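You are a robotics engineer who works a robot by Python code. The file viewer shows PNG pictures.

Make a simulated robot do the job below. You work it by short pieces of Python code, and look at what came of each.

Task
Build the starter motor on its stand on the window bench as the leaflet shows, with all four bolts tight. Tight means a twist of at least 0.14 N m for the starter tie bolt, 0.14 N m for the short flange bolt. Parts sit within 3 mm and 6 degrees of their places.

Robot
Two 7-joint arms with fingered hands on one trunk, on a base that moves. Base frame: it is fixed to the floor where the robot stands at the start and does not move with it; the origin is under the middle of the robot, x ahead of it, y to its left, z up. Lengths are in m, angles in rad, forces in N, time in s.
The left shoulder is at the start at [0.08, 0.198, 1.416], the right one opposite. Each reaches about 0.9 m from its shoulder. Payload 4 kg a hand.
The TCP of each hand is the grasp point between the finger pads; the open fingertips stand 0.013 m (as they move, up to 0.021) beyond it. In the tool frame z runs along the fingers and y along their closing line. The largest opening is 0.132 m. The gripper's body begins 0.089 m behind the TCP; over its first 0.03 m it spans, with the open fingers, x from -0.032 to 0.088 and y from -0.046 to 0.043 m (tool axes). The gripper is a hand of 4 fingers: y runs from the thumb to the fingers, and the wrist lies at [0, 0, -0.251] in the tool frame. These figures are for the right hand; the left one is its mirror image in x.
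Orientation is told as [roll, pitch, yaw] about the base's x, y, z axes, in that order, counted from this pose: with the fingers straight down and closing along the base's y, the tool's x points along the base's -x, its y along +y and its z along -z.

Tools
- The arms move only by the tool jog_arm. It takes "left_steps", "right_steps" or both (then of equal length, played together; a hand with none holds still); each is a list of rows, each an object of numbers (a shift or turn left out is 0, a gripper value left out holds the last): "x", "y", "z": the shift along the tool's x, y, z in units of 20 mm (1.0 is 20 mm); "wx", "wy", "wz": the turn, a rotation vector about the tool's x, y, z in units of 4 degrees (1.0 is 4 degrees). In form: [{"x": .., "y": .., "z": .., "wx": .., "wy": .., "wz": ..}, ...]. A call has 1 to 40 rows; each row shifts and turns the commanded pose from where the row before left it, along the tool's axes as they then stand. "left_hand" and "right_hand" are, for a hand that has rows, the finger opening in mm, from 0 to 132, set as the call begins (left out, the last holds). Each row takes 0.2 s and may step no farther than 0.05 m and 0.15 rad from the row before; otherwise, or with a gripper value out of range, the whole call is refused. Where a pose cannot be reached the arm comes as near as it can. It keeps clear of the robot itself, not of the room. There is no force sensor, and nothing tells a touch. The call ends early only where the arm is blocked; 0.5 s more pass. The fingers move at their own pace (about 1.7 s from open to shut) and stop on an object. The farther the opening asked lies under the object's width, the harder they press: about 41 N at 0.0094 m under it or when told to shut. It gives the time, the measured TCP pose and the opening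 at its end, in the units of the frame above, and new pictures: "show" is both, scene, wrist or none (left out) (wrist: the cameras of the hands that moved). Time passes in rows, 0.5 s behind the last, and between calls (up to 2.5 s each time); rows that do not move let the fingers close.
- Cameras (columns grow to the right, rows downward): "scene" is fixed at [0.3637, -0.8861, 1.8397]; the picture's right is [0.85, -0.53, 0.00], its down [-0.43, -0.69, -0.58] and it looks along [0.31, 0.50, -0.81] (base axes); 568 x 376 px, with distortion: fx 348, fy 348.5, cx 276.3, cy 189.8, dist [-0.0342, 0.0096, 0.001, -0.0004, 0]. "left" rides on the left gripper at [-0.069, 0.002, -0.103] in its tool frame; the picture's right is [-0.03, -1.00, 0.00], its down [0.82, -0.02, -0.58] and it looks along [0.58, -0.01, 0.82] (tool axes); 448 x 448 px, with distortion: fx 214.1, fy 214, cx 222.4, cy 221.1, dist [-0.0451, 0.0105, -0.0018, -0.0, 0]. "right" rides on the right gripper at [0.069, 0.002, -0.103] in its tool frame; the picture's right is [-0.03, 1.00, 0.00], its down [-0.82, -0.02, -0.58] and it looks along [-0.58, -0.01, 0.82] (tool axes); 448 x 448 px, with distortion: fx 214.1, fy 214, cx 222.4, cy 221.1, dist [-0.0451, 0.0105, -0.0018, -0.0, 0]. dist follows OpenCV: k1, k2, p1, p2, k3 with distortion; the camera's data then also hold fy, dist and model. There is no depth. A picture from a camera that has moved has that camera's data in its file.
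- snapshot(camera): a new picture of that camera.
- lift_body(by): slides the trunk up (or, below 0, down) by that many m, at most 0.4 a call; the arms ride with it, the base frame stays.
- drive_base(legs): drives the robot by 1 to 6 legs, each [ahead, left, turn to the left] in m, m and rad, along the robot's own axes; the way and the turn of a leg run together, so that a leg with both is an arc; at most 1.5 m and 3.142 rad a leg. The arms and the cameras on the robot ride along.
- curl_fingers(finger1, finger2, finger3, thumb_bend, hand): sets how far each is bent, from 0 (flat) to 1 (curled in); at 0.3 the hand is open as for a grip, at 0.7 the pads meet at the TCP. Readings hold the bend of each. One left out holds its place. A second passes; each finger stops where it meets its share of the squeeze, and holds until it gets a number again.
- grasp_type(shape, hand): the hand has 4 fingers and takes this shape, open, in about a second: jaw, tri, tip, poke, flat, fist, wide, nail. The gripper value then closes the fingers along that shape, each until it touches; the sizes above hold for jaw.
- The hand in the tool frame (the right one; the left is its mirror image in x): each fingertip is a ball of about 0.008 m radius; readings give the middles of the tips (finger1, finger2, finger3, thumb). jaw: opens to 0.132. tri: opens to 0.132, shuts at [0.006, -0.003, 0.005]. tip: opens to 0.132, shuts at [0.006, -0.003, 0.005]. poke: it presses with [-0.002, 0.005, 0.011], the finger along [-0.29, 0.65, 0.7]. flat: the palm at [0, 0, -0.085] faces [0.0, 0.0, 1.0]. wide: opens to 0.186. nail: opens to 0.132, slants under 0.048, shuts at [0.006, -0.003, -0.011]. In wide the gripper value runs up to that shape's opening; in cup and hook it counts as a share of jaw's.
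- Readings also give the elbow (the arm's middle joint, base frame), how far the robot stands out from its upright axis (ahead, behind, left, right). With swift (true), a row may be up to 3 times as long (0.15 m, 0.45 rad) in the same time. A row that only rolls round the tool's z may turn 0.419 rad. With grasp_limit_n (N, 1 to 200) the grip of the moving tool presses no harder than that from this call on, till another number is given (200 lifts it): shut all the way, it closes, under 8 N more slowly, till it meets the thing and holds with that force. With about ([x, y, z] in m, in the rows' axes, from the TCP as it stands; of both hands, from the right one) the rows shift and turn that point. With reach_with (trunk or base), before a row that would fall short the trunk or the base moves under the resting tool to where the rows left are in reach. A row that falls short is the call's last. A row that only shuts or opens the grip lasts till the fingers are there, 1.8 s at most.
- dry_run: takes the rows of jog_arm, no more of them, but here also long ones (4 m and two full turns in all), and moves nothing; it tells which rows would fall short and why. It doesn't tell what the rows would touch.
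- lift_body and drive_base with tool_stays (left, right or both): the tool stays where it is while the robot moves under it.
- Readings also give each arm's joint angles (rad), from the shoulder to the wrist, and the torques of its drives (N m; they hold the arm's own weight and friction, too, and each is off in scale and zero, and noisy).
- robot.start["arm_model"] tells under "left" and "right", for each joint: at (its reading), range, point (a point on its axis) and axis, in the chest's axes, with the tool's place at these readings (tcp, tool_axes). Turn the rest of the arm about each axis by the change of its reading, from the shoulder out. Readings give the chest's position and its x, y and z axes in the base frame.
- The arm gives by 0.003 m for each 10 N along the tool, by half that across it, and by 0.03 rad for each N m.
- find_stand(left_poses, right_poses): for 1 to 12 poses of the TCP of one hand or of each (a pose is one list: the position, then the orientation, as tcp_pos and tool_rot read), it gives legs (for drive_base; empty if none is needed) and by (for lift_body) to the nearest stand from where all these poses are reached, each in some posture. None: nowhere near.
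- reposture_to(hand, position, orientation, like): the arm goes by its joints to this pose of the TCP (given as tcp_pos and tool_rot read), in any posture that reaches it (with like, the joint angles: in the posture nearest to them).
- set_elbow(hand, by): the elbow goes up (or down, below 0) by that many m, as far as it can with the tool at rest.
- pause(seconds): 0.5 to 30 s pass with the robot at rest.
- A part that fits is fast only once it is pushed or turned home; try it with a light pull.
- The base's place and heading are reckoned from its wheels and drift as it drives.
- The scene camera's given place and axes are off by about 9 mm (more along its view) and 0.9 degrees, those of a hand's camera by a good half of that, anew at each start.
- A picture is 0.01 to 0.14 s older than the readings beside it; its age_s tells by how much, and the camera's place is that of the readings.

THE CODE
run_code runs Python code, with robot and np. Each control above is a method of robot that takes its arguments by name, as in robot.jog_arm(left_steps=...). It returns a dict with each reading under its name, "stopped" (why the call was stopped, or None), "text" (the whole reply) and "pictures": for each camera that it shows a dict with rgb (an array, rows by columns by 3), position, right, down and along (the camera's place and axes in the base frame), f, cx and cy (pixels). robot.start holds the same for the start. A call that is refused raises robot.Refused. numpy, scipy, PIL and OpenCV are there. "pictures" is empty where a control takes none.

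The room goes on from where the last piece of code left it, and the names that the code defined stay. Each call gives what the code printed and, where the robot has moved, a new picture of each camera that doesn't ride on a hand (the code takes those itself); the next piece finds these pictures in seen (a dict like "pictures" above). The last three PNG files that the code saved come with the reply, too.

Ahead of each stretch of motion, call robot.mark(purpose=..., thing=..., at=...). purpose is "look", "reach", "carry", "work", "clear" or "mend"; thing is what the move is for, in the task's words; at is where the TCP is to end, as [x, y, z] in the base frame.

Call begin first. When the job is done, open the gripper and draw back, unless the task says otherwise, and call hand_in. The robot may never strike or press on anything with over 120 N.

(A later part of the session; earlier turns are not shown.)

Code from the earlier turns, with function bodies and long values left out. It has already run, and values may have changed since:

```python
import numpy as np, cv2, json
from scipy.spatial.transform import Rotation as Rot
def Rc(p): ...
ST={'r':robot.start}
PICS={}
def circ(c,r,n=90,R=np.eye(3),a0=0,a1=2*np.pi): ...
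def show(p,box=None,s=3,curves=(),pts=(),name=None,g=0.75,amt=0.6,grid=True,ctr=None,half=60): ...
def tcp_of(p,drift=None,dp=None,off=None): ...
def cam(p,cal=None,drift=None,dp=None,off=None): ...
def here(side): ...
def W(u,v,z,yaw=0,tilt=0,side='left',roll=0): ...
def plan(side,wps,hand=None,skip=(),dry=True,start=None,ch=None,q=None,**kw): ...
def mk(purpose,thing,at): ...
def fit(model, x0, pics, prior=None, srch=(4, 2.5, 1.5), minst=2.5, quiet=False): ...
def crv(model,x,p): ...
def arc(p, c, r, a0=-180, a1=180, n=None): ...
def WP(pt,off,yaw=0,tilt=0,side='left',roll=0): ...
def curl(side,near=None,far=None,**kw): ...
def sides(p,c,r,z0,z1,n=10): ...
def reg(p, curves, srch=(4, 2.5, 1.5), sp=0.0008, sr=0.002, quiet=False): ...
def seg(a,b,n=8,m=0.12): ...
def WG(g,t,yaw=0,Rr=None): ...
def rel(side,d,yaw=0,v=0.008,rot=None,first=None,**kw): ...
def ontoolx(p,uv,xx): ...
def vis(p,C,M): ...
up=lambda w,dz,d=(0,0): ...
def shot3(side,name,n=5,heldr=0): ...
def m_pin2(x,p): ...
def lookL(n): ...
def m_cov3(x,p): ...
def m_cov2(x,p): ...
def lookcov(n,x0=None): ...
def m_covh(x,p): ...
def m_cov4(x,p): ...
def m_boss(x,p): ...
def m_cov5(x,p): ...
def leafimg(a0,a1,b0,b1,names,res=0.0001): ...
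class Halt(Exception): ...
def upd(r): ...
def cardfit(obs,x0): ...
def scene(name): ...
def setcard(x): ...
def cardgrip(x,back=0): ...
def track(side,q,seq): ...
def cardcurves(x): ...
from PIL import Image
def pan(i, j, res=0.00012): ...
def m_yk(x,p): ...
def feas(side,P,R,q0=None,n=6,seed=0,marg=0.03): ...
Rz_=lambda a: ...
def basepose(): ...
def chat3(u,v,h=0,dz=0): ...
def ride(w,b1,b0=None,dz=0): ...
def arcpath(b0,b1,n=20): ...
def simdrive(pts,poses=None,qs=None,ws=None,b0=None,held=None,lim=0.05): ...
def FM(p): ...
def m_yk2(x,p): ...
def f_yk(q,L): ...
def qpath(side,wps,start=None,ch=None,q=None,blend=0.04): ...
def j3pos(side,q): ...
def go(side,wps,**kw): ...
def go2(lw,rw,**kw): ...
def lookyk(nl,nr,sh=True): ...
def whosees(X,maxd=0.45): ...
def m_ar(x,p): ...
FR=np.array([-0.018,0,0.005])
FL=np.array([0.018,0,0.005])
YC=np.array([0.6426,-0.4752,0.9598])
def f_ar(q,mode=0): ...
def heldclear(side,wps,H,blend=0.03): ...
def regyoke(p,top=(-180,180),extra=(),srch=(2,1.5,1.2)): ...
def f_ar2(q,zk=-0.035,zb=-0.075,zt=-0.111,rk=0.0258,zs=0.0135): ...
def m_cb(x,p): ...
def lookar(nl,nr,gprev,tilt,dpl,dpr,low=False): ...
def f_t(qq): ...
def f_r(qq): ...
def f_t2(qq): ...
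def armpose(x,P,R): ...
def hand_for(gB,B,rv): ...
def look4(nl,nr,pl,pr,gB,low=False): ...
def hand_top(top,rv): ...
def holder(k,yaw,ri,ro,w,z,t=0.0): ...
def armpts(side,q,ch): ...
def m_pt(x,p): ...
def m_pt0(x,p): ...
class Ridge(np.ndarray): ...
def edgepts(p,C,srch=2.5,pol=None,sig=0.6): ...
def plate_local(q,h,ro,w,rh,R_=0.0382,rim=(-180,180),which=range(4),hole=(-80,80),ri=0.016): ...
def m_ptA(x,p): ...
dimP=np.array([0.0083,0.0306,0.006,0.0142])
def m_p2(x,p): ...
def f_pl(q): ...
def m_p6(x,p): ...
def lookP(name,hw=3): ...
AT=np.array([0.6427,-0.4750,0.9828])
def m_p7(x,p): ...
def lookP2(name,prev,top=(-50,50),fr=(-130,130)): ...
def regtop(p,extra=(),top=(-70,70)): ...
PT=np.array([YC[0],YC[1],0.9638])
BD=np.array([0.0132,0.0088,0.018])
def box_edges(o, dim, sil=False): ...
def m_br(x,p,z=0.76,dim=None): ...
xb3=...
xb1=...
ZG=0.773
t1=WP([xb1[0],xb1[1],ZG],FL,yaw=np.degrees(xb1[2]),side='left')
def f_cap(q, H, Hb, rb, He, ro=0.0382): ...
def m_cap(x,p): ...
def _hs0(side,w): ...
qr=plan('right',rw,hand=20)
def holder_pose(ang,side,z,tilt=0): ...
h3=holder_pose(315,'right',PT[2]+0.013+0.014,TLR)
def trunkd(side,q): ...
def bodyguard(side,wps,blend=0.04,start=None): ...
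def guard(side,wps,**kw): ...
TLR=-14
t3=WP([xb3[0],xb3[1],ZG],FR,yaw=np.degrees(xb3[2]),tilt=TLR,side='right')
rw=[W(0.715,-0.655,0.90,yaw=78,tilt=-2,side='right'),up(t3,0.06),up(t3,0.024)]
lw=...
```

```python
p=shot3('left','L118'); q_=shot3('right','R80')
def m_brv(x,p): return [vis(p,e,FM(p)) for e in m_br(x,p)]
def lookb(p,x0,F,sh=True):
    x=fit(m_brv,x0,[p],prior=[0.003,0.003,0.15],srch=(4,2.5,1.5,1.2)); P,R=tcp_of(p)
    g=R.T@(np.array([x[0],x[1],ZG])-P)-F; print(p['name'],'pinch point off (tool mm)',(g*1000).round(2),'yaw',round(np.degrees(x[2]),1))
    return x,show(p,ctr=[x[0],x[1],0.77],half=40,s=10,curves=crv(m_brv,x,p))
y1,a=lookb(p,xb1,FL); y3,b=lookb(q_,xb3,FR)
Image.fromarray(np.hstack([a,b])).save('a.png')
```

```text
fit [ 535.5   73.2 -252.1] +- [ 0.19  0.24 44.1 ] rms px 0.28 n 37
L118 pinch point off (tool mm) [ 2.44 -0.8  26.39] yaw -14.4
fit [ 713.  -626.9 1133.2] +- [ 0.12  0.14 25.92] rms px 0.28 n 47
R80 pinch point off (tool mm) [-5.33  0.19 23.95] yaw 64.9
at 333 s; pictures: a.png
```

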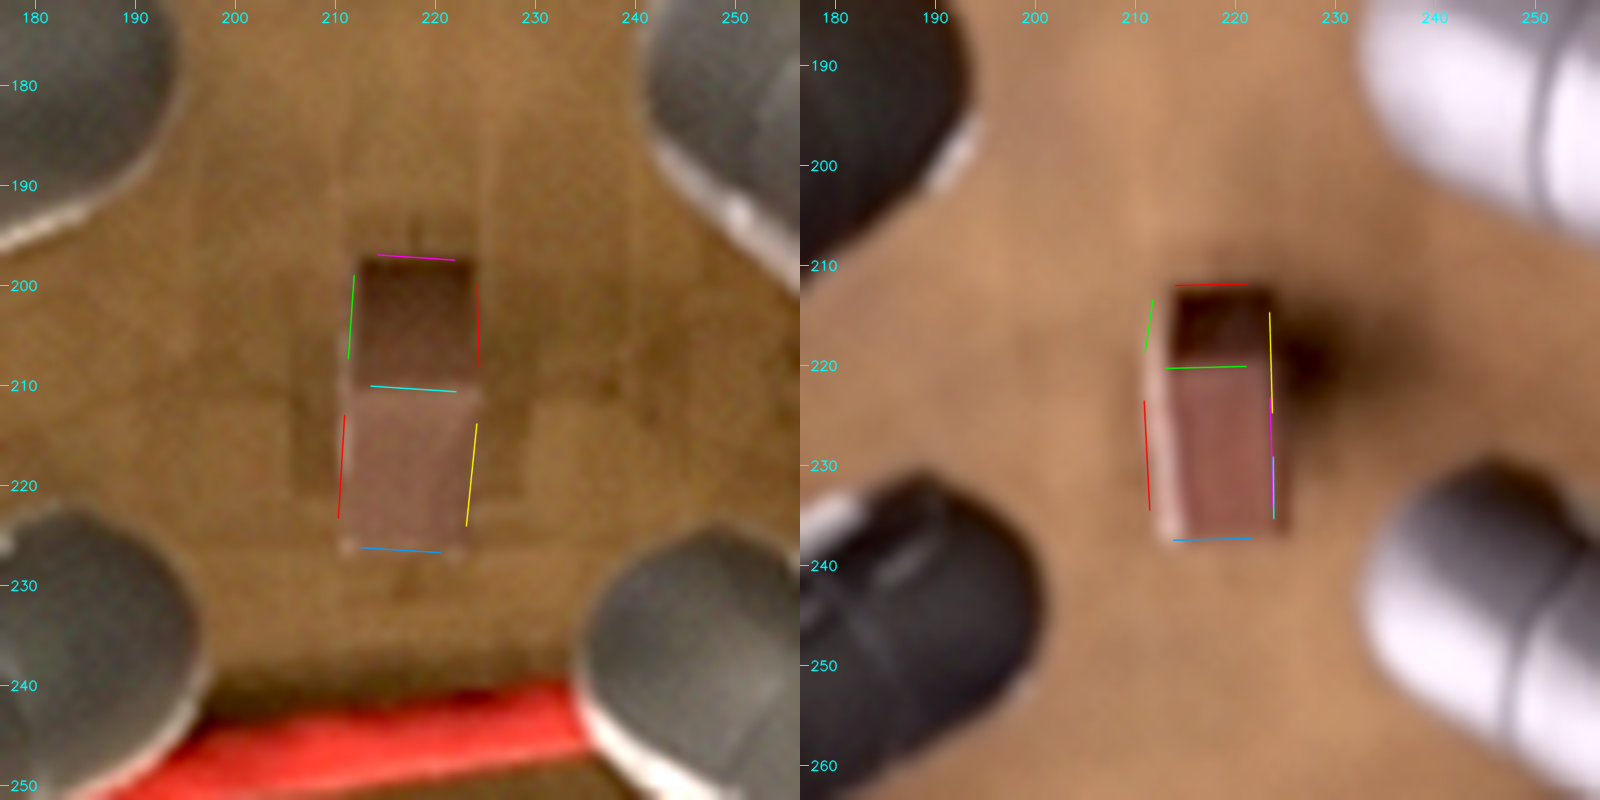

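```python
y1[2]=np.radians(-12.6); y3[2]=np.radians(67.3); y3[:2]+=0.0005*np.array([-np.sin(y3[2]),np.cos(y3[2])])
t1=WP([y1[0],y1[1],ZG],FL,yaw=np.degrees(y1[2]),side='left')
t3=WP([y3[0],y3[1],ZG],FR,yaw=np.degrees(y3[2]),tilt=TLR,side='right')
go2([up(t1,0.014),t1],[up(t3,0.014),t3],v=0.008,blend=0.004)
```

```text
left 6 rows; at [0.5187 0.0766 0.7762] err mm [ 0.8 -0.5 -1.8] deg [-0.31 -0.23  0.56] grip 0.0216 q [0.92, -0.086, 0.304, 1.215, 2.62, 1.724, -0.086] t 334.8
right 6 rows; at [ 0.7063 -0.6421  0.7817] err mm [-0.  -0.4 -0.6] deg [-0.28 -0.18 -0.13] grip 0.0209 q [-0.042, 0.11, 0.527, 0.642, 2.412, 1.658, -0.007] t 334.8
at 335 s; pictures: scene
```

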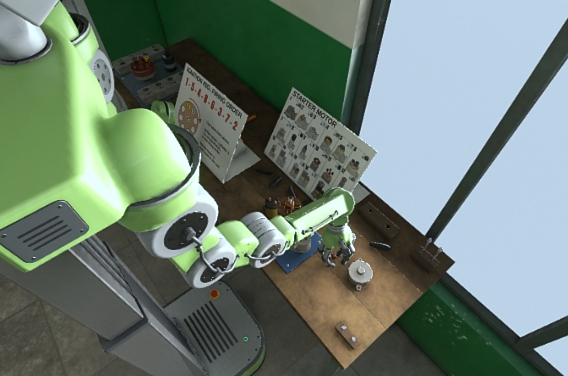

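```python
p=shot3('left','L119'); q_=shot3('right','R81')
z1,a=lookb(p,y1,FL); z3,b=lookb(q_,y3,FR)
Image.fromarray(np.hstack([a,b])).save('a.png')
```

```text
fit [ 534.9   74.  -183.9] +- [ 0.19  0.16 30.49] rms px 0.29 n 42
L119 pinch point off (tool mm) [-1.62 -0.83 -1.77] yaw -10.5
fit [ 713.  -627.8 1138. ] +- [ 0.11  0.14 22.02] rms px 0.32 n 46
R81 pinch point off (tool mm) [ 0.55 -0.59 -0.48] yaw 65.2
at 335 s; pictures: a.png
```

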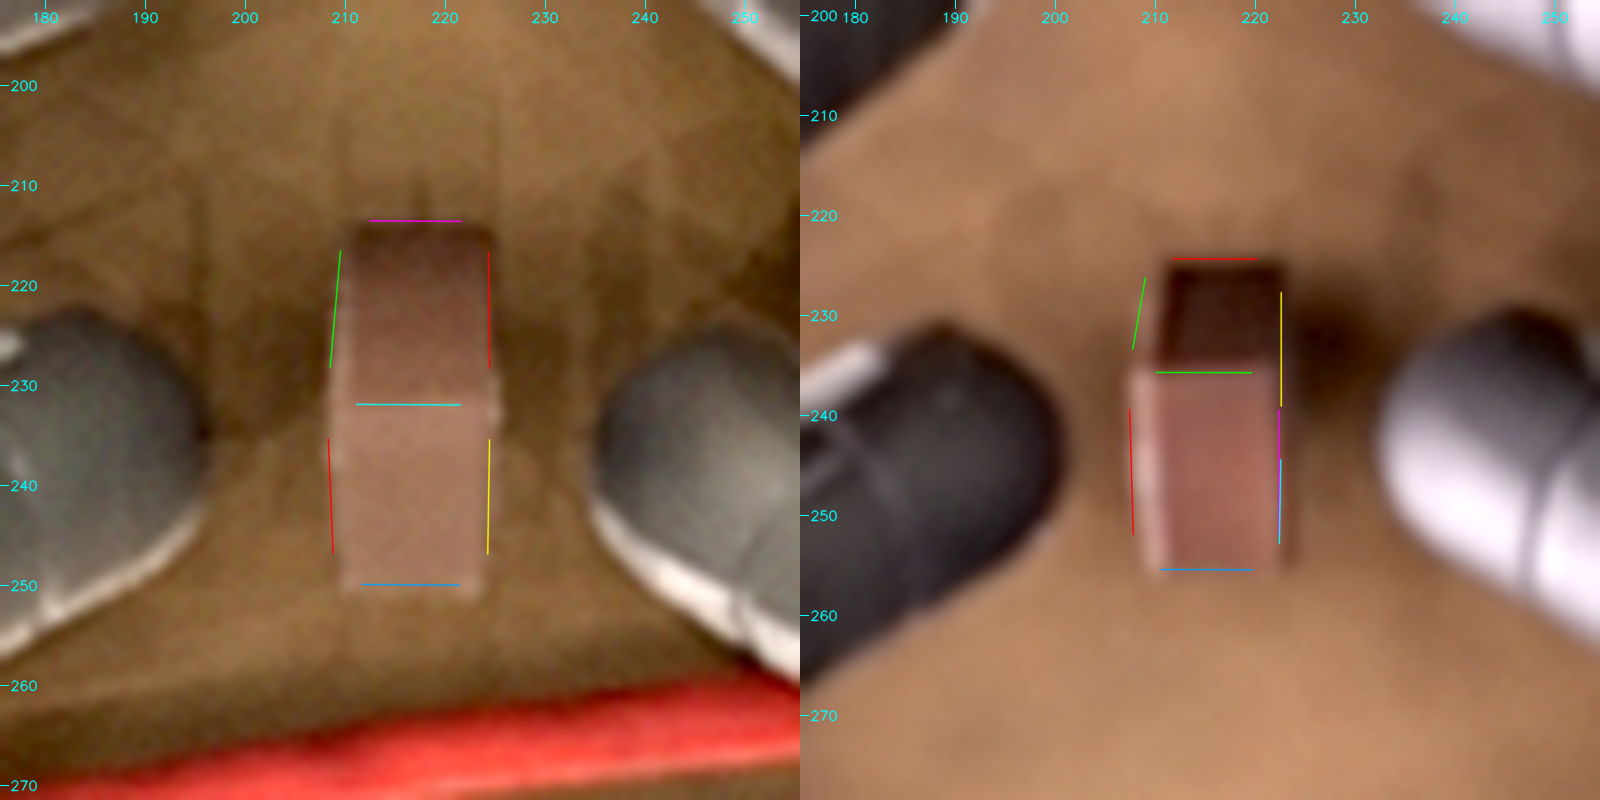

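```python
P,R=here('left'); d=R@np.array([-0.0012,-0.0006,-0.0016])
rel('left',d,v=0.003)
p=shot3('left','L120'); z1,a=lookb(p,z1,FL)
curl('right',far=0.76)
q_=shot3('right','R82'); z3,b=lookb(q_,z3,FR)
Image.fromarray(np.hstack([a,b])).save('a.png')
```

```text
left 3 rows; at [0.5175 0.0772 0.7794] err mm [-0.2 -0.3  1.7] deg [-0.03  0.01 -0.06] grip 0.0216 q [0.925, -0.086, 0.309, 1.218, 2.616, 1.733, -0.094] t 335.6
fit [ 534.7   72.7 -198.6] +- [ 0.23  0.16 33.88] rms px 0.34 n 37
L120 pinch point off (tool mm) [-0.24  0.73  1.49] yaw -11.4
right tips [[0.018, 0.0174, 0.0052], [-0.018, 0.0112, 0.0029], [-0.0178, -0.0107, 0.0022], [0.0184, -0.0175, 0.005]] bend [0.64, 0.69, 0.7, 0.63] shape fingers grip 0.0214 t 336.5
fit [ 712.1 -626.7 1146.6] +- [ 0.37  0.2  62.02] rms px 0.27 n 18
R82 pinch point off (tool mm) [-0.25  1.   -1.08] yaw 65.7
at 337 s; pictures: scene, a.png
```

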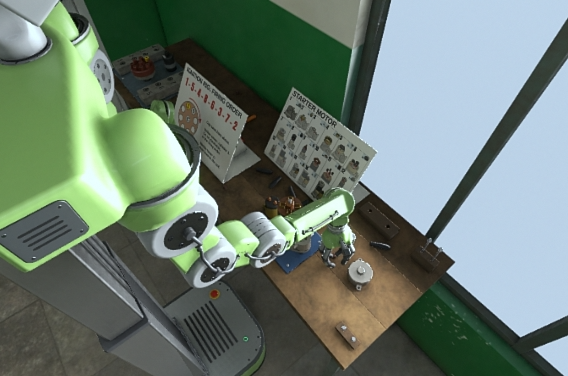

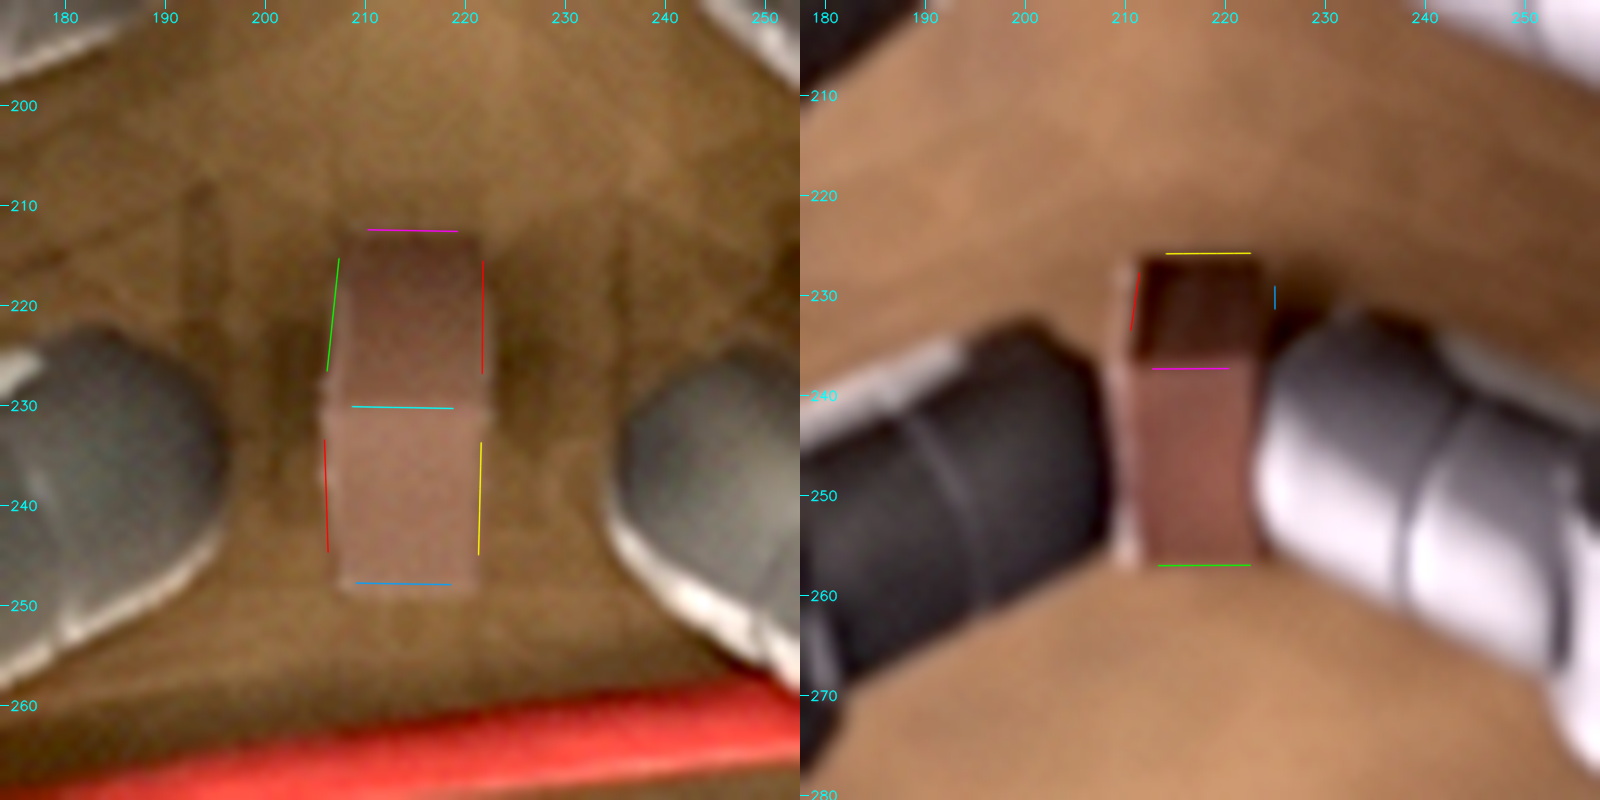

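```python
P,R=here('left'); d=R@np.array([0.0,0.0003,0.0012])
rel('left',d,v=0.003)
p=shot3('left','L121'); z1,a=lookb(p,z1,FL)
Image.fromarray(a).save('a.png')
```

```text
left 2 rows; at [0.5176 0.0784 0.7769] err mm [ 0.1  1.6 -1.2] deg [ 0.01 -0.01  0.04] grip 0.0216 q [0.925, -0.084, 0.305, 1.213, 2.62, 1.726, -0.093] t 337.4
Traceback (most recent call last):
  File "code376", line 3, in <module>
    p=shot3('left','L121'); z1,a=lookb(p,z1,FL)
                                 ~~~~~^^^^^^^^^
  File "code372", line 4, in lookb
    x=fit(m_brv,x0,[p],prior=[0.003,0.003,0.15],srch=(4,2.5,1.5,1.2)); P,R=tcp_of(p)
  File "code34", line 36, in fit
    so=least_squares(res,x,x_scale=0.001); x=so.x
ValueError: operands could not be broadcast together with shapes (45,) (51,)
at 337 s; pictures: scene
```

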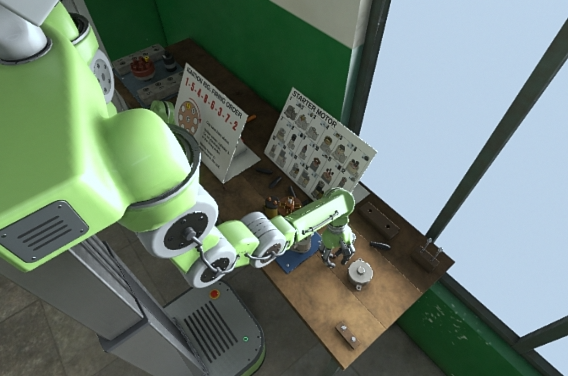

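```python
def brush_model(x0,p,six=False,vism=True):
    def pose(x):
        if six: return np.array(x[:3]),Rot.from_rotvec([x[4],x[5],0]).as_matrix()@Rz_(x[3])
        return np.array([x[0],x[1],0.76]),Rz_(x[2])
    c,Z=pose(x0); o=Z.T@(cam(p)[0]-c); o[1]=np.clip(o[1],-0.004,0.004) if abs(o[1])<0.012 else o[1]; E=box_edges(o,BD)
    def m(x,p):
        c,Z=pose(x); return [vis(p,e@Z.T+c,FM(p)) if vism else e@Z.T+c for e in E]
    return m
def lookb(p,x0,F,sh=True):
    m=brush_model(x0,p); x=fit(m,x0,[p],prior=[0.003,0.003,0.1],srch=(3,2,1.5,1.2)); P,R=tcp_of(p)
    g=R.T@(np.array([x[0],x[1],ZG])-P)-F; print(p['name'],'pinch point off (tool mm)',(g*1000).round(2),'yaw',round(np.degrees(x[2]),1))
    return x,show(p,ctr=[x[0],x[1],0.77],half=40,s=10,curves=crv(m,x,p))
z1,a=lookb(PICS['L121'],z1,FL)
Image.fromarray(a).save('a.png')
```

```text
fit [ 535.2   74.1 -196.1] +- [ 0.21  0.14 28.62] rms px 0.29 n 41
L121 pinch point off (tool mm) [ 0.16  0.52 -1.01] yaw -11.2
at 337 s; pictures: a.png
```

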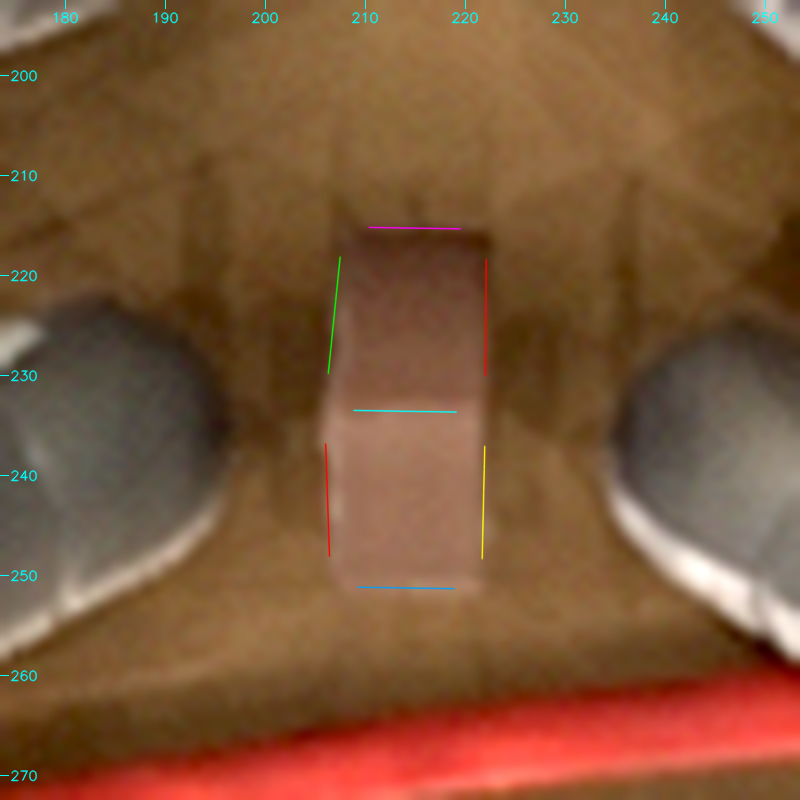

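```python
curl('left',far=0.76)
p=shot3('left','L122')
GB={}
for s,pp,z in (('left',PICS['L121'],z1),('right',PICS['R81'],z3)):
    P,R=tcp_of(pp); GB[s]=(R.T@(np.array([z[0],z[1],0.76])-P),R.T@Rz_(z[2]))
mk('carry','brush',[PT[0]+0.03,PT[1]-0.03,0.985])
go2([up(here('left'),0.025)],[up(here('right'),0.025)],v=0.012)
```

```text
left tips [[-0.0183, 0.0188, 0.0045], [0.0176, 0.0113, 0.0026], [0.0175, -0.0105, 0.0035], [-0.0187, -0.0191, 0.006]] bend [0.64, 0.69, 0.7, 0.64] shape fingers grip 0.023 t 338.4
left 5 rows; at [0.5179 0.0771 0.803 ] err mm [ 0.2 -1.2  0.8] deg [-0.01 -0.08  0.  ] grip 0.023 q [0.923, -0.129, 0.365, 1.279, 2.571, 1.833, -0.14] t 339.8
right 5 rows; at [ 0.7066 -0.6411  0.8067] err mm [0.1 1.4 0.4] deg [ 0.02 -0.02  0.14] grip 0.0214 q [-0.042, 0.04, 0.623, 0.695, 2.37, 1.759, -0.068] t 339.8
at 340 s; pictures: scene
```

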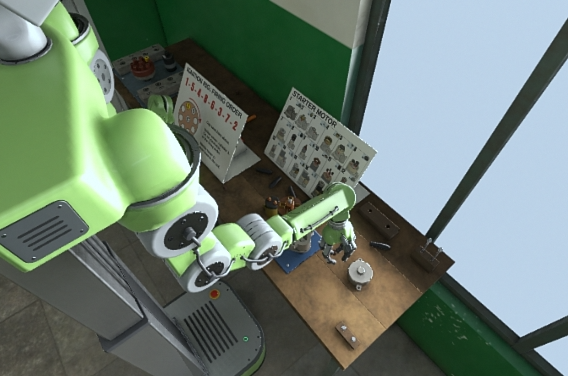

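```python
def pose6(g,p):
    P,R=tcp_of(p); Rr=R@g[1]; yw=np.arctan2(Rr[1,0],Rr[0,0]); rv=Rot.from_matrix(Rr@Rz_(-yw)).as_rotvec(); return np.r_[P+R@g[0],yw,rv[:2]]
def g6(x,p):
    P,R=tcp_of(p); return R.T@(x[:3]-P),R.T@Rot.from_rotvec([x[4],x[5],0]).as_matrix()@Rz_(x[3])
def inhand(p,g,prior=(0.0012,0.0012,0.0012,0.03,0.04,0.04)):
    x0=pose6(g,p); m=brush_model(x0,p,True,False); x=fit(m,x0,[p],prior=prior,srch=(2.5,1.5,1.2)); g2=g6(x,p)
    print(p['name'],'bottom in tool',(g2[0]*1000).round(2),'rot change (tool, deg)',np.degrees(Rot.from_matrix(g2[1]@g[1].T).as_rotvec()).round(1),p['tips'][1:3].tolist())
    return g2,show(p,ctr=x[:3]+[0,0,0.01],half=40,s=10,curves=crv(m,x,p))
p=shot3('left','L123'); q_=shot3('right','R83')
gl,a=inhand(p,GB['left']); gr,b=inhand(q_,GB['right'])
a0=show(p,ctr=pose6(gl,p)[:3]+[0,0,0.01],half=40,s=10); b0=show(q_,ctr=pose6(gr,q_)[:3]+[0,0,0.01],half=40,s=10)
Image.fromarray(np.vstack([np.hstack([a,b]),np.hstack([a0,b0])])).resize((1200,1200),Image.LANCZOS).save('a.png')
```

```text
fit [ 535.7   73.6  786.7 -200.    15.9  -10. ] +- [ 0.57  0.32  0.8  23.55 20.25 28.95] rms px 0.35 n 41
L123 bottom in tool [18.01 -0.45 16.43] rot change (tool, deg) [1.  0.4 0.2] [[0.0176, 0.0113, 0.0026], [0.0178, -0.0108, 0.0038]]
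fit [ 712.7 -625.4  785.7 1142.7   21.7    6.4] +- [ 0.39  0.42  0.92 22.55 16.27 21.45] rms px 0.34 n 42
R83 bottom in tool [-21.46   0.56  16.28] rot change (tool, deg) [-0.9 -1.   0.1] [[-0.018, 0.0112, 0.0029], [-0.0178, -0.0107, 0.0022]]
at 340 s; pictures: a.png
```

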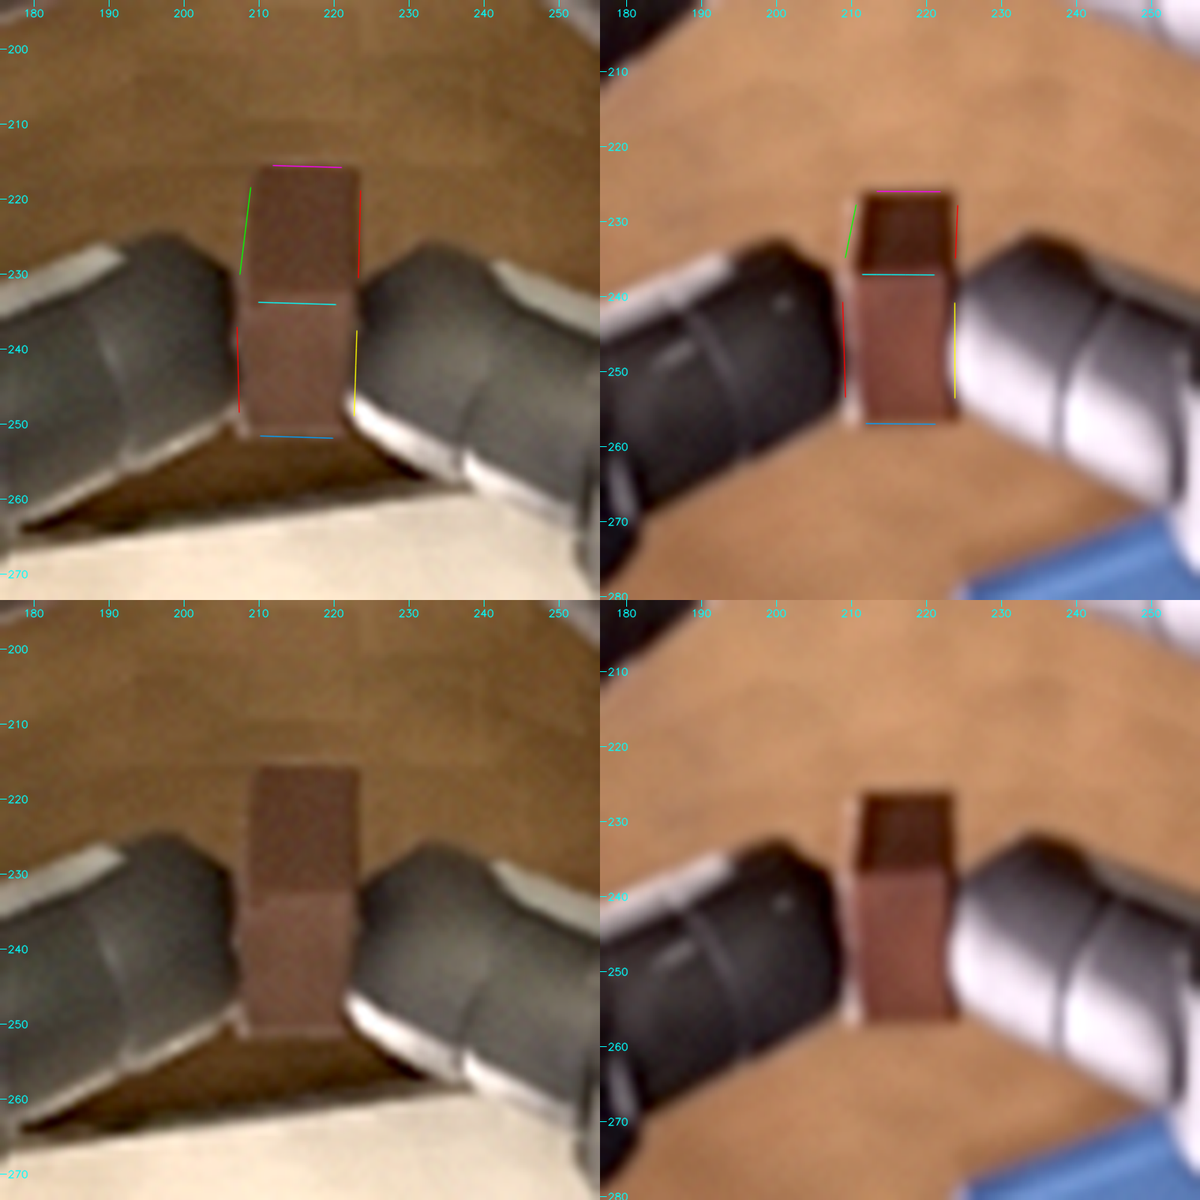

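```python
GB['left']=gl; GB['right']=gr
p=PICS['L116']; p['_hw']=2.5
def m_ps4(x,p):
    Z=Rz_(x[3]); c=np.array(x[:3]); q={'_o':Z.T@(cam(p)[0]-c),'side':p['side']}
    C=plate_local(q,*dimP,hole=None); return [vis(p,k@Z.T+c,FM(p)) for k in C]
regtop(p,[arc(p,AT+[0,0,0.013],0.005,-180,180,24),arc(p,AT,0.0132,-100,100,24)],None)
xPS=fit(m_ps4,np.r_[PT,-0.79],[p],prior=[0.001,0.001,0.0005,0.03],srch=(2,1.5,1.2)); print(np.degrees(xPS[3]))
show(p,ctr=PT,half=70,s=6,name='b.png',curves=crv(m_ps4,xPS,p))
PYAW=np.degrees(xPS[3])+45
def slot(ang,h,r=0.0216):
    a=np.radians(ang+PYAW); return np.array([PT[0]+r*np.cos(a),PT[1]+r*np.sin(a),PT[2]+h]),(ang+PYAW+180+180)%360-180
def brush_target(side,ang,h):
    c,yw=slot(ang,h); return WG(GB[side],c,yaw=yw)
h3=brush_target('right',315,0.013); h1=brush_target('left',135,0.013)
print(h3[0],h1[0])
rw=[up(here('right'),0.08,(0.005,-0.005)),up(h3,0.016,(0.035,-0.05)),up(h3,0.012,(0.004,-0.004)),h3]
lw=[up(here('left'),0.05,(0.01,-0.03)),W(0.59,-0.13,0.92,yaw=-25),up(h1,0.012,(-0.035,0.13))]
plan('right',rw,blend=0.03); plan('left',lw,blend=0.03); print(guard('left',lw),guard('right',rw))
go2(lw,rw,blend=0.03,test=True)
```

```text
reg L116 [-0.   0.6  1.1  0.2 -0.5 -0.5] rms px 0.44 87
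fit [ 643.3 -475.5  963.2 -788.3] +- [0.13 0.11 0.29 4.02] rms px 0.34 n 92
-45.16776308725936
b.png L116 box (148, 104, 288, 244) s 6
[ 0.6699 -0.5017  0.9982] [ 0.6148 -0.4471  0.9933]
right 14 rows; every row is in reach | close: {('hand', 'boss'): (0.01, 0), ('hand', 'cap'): (0.026, 0), ('hand', 'motor'): (0.008, 30), ('hand', 'comm'): (0.007, 30)} of 31 | ik 0.0002 [-0.41 -0.63  1.38  1.08  2.18  2.11 -1.17]
left 14 rows; every row is in reach | close: {} of 47 | ik 0.0002 [-0.37 -0.58  1.03  1.57  1.94  2.78 -0.07]
0.09 0.11
14 rows every row is in reach gap 0.028
at 340 s; pictures: scene, b.png
```

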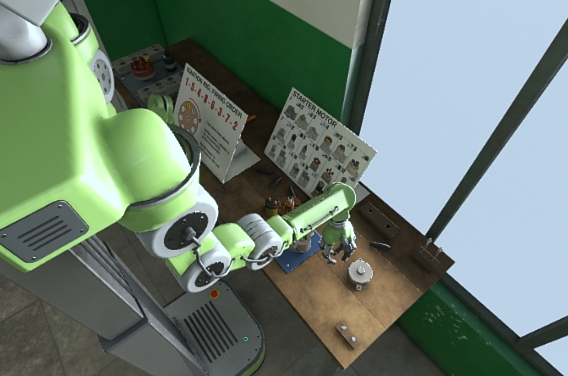

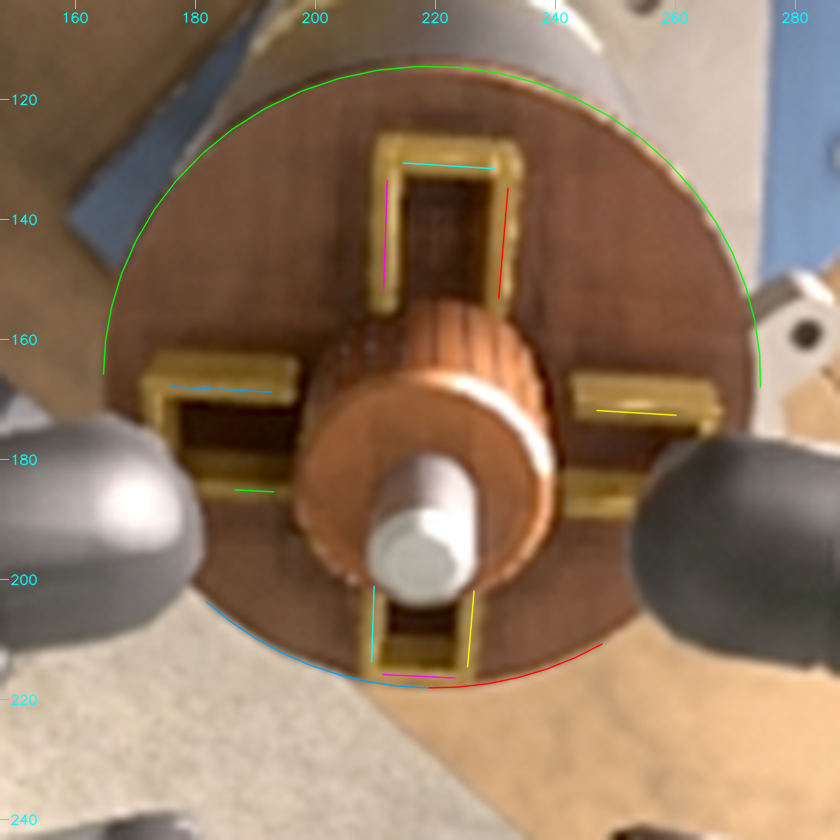

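```python
PT=np.array([0.6430,-0.4753,0.9635])
h3=brush_target('right',315,0.013); h1=brush_target('left',135,0.013)
rw=[up(here('right'),0.08,(0.005,-0.005)),up(h3,0.016,(0.035,-0.05)),up(h3,0.012,(0.004,-0.004)),h3]
lw=[up(here('left'),0.05,(0.01,-0.03)),W(0.60,-0.13,0.92,yaw=-25),up(h1,0.008,(-0.005,0.16))]
plan('left',lw,blend=0.03); print(guard('left',lw))
mk('carry','brush',h3[0]-[0,0,0.011])
go2(lw,rw,blend=0.03,v=0.036,ramp=3)
```

```text
left 13 rows; every row is in reach | close: {} of 44 | ik 0.0002 [-0.25 -0.5   1.01  1.51  1.97  2.75 -0.16]
0.096
left 16 rows; at [ 0.6071 -0.2877  0.9994] err mm [-3.1 -0.6 -1.5] deg [ 0.19  0.18 -0.47] grip 0.0231 q [-0.25, -0.567, 1.098, 1.443, 2.061, 2.639, -0.072] t 343.6
right 16 rows; at [ 0.6708 -0.5031  0.9992] err mm [ 0.5 -1.3  1.4] deg [-0.01 -0.16 -0.22] grip 0.0214 q [-0.417, -0.6, 1.339, 1.103, 2.171, 2.122, -1.173] t 343.6
at 344 s; pictures: scene
```

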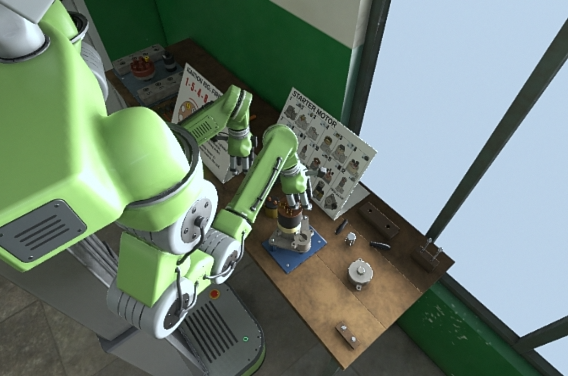

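```python
def holder_curves(ang,kind='in'):
    yw=np.radians(ang+PYAW); h=dimP[0]
    if kind=='ridge': return [(s+PT).view(Ridge) for s in holder(0,yw,0.0175,0.0306,0.006,h)]
    return [s+PT for s in holder(0,yw,0.0175,0.0296,0.005,h)]
def holder_outline(ang):
    yw=np.radians(ang+PYAW); Z=Rz_(yw); h=dimP[0]
    return [np.array([[0.0155,0.005,h],[0.0296,0.005,h],[0.0296,-0.005,h],[0.0155,-0.005,h],[0.0155,-0.007,h],[0.0316,-0.007,h],[0.0316,0.007,h],[0.0155,0.007,h],[0.0155,0.005,h]])@Z.T+PT]
q_=shot3('right','R84'); p=shot3('left','L124')
xb=pose6(GB['right'],q_); m=brush_model(xb,q_,True,False)
a=show(q_,ctr=xb[:3],half=45,s=10); b=show(q_,ctr=xb[:3],half=45,s=10,curves=holder_outline(315)+crv(m,xb,q_))
Image.fromarray(np.hstack([a,b])).save('a.png')
show(q_,s=2.2,name='b.png',curves=[circ(PT,0.0382),circ(AT,0.0132)]); show(p,s=2.2,name='c.png',curves=[circ(PT,0.0382),circ(AT,0.0132)])
```

```text
b.png R84 box (0, 0, 448, 448) s 2.2
c.png L124 box (0, 0, 448, 448) s 2.2
at 344 s; pictures: a.png, b.png, c.png
```

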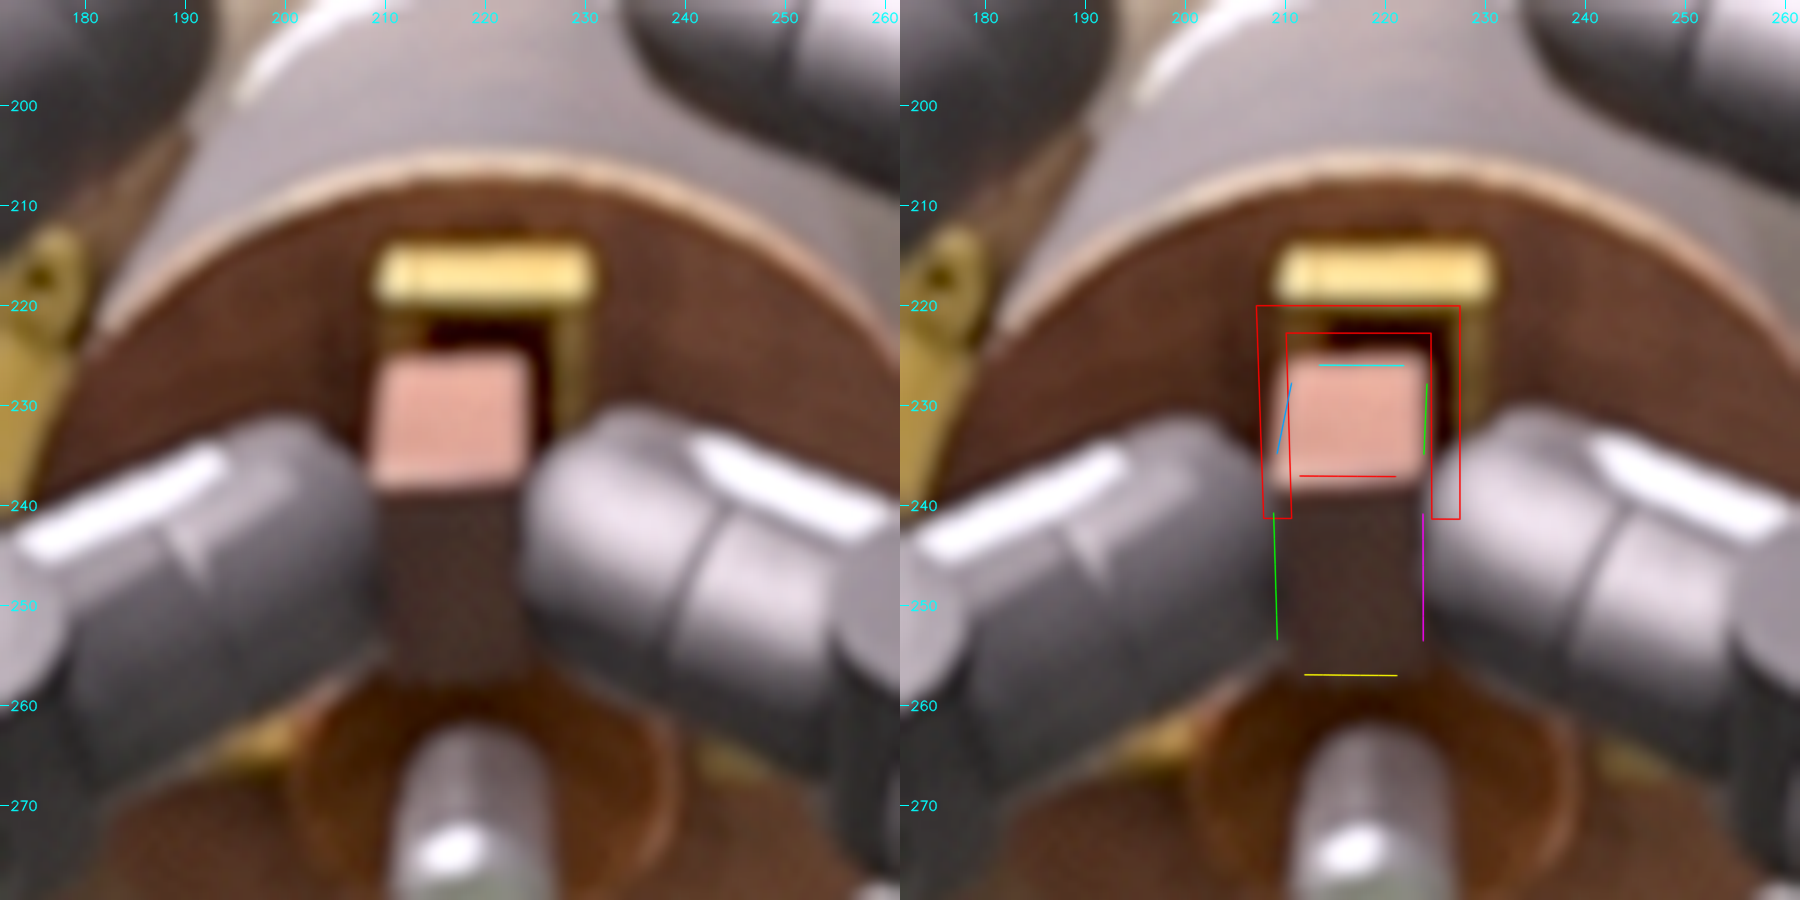

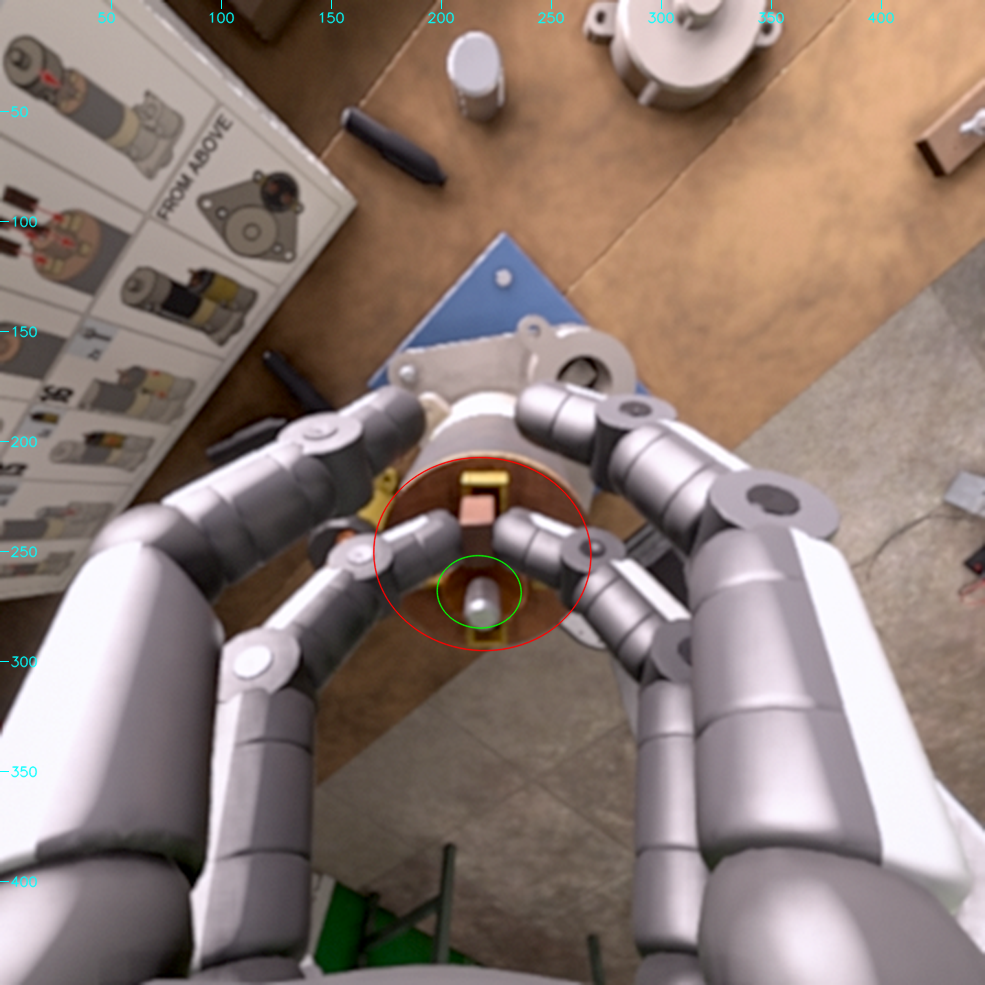

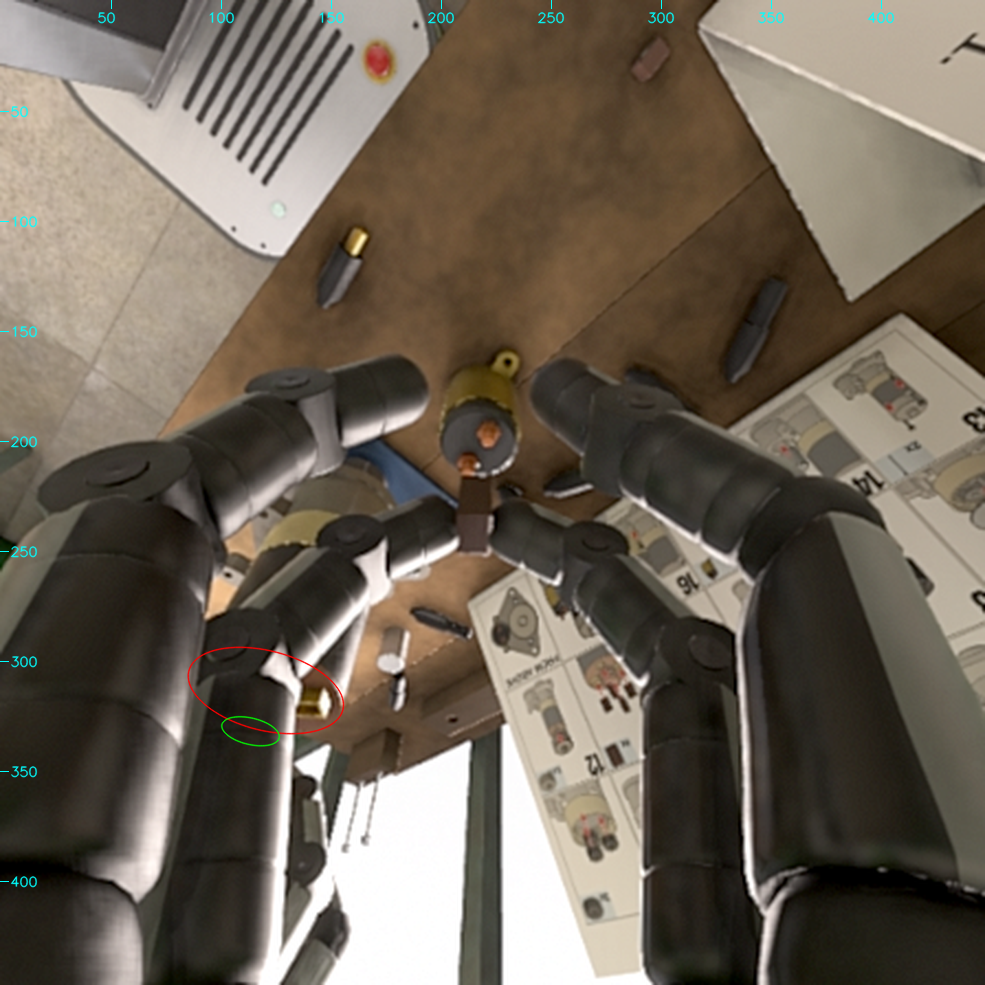

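```python
def plate_feats(p,ang,rmax=0.024):
    yw=np.radians(ang+PYAW); Z=Rz_(yw); h=dimP[0]; S=lambda a,b,n=6:seg(a,b,n,0.15)@Z.T+PT
    C=[S([0.0316,0.007,0],[0.0316,0.007,h],4),S([0.0316,-0.007,0],[0.0316,-0.007,h],4),S([0.0316,0.007,0],[0.0316,-0.007,0]),S([0.0296,0.005,h],[0.0296,-0.005,h],4)]
    C+=[S([0.0316,s*0.007,h],[rmax,s*0.007,h],4) for s in (-1,1)]
    C+=[arc(p,PT-[0,0,0.0038],0.0382,-50,50,24),arc(p,AT+[0,0,0.013],0.005,100,260,12)]+sides(p,AT,0.005,0.985,0.994,5)+sides(p,YC,0.0382,0.93,0.955,6)
    return [vis(p,c,FM(p)) for c in C]
def lookslot(p,side,ang,srch=(3.5,2,1.5,1.2),refit=True):
    cs=plate_feats(p,ang); reg(p,cs,srch=srch,sp=0.0015,sr=0.002)
    x0=pose6(GB[side],p); m=brush_model(x0,p,True,False)
    x=fit(m,x0,[p],prior=(0.0005,0.0005,0.0003,0.015,0.02,0.02),srch=(2,1.5,1.2),quiet=True) if refit else x0
    Z=Rz_(np.radians(ang+PYAW)); l=Z.T@(x[:3]-PT); l0=Z.T@(x0[:3]-PT)
    print('brush foot: radial %.2f  side %.2f  height %.2f | by grip %s | yaw %.1f tilt %s'%(*(l*1000),(l0*1000).round(2),(np.degrees(x[3])-ang-PYAW+360)%360-180,np.degrees(Z.T@[x[4],x[5],0]).round(1)[:2]),ST['r'][side+'_joint torques'])
    a=show(p,ctr=x[:3]+[0,0,0.003],half=45,s=10); b=show(p,ctr=x[:3]+[0,0,0.003],half=45,s=10,curves=crv(lambda x,p:cs,0,p)+crv(m,x,p))
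    Image.fromarray(np.hstack([a,b])).save('a.png'); return l,Z
l,Z=lookslot(q_,'right',315)
```

```text
reg R84 [ 1.8  0.5  1.9  0.2 -0.3 -0. ] rms px 0.37 68
brush foot: radial 24.05  side 1.23  height 16.26 | by grip [24.02  1.1  16.18] | yaw 0.0 tilt [ 0.4 -1.4] [-0.49, 7.33, 11.33, 6.01, -0.22, -0.29, 0.07]
at 344 s; pictures: a.png
```

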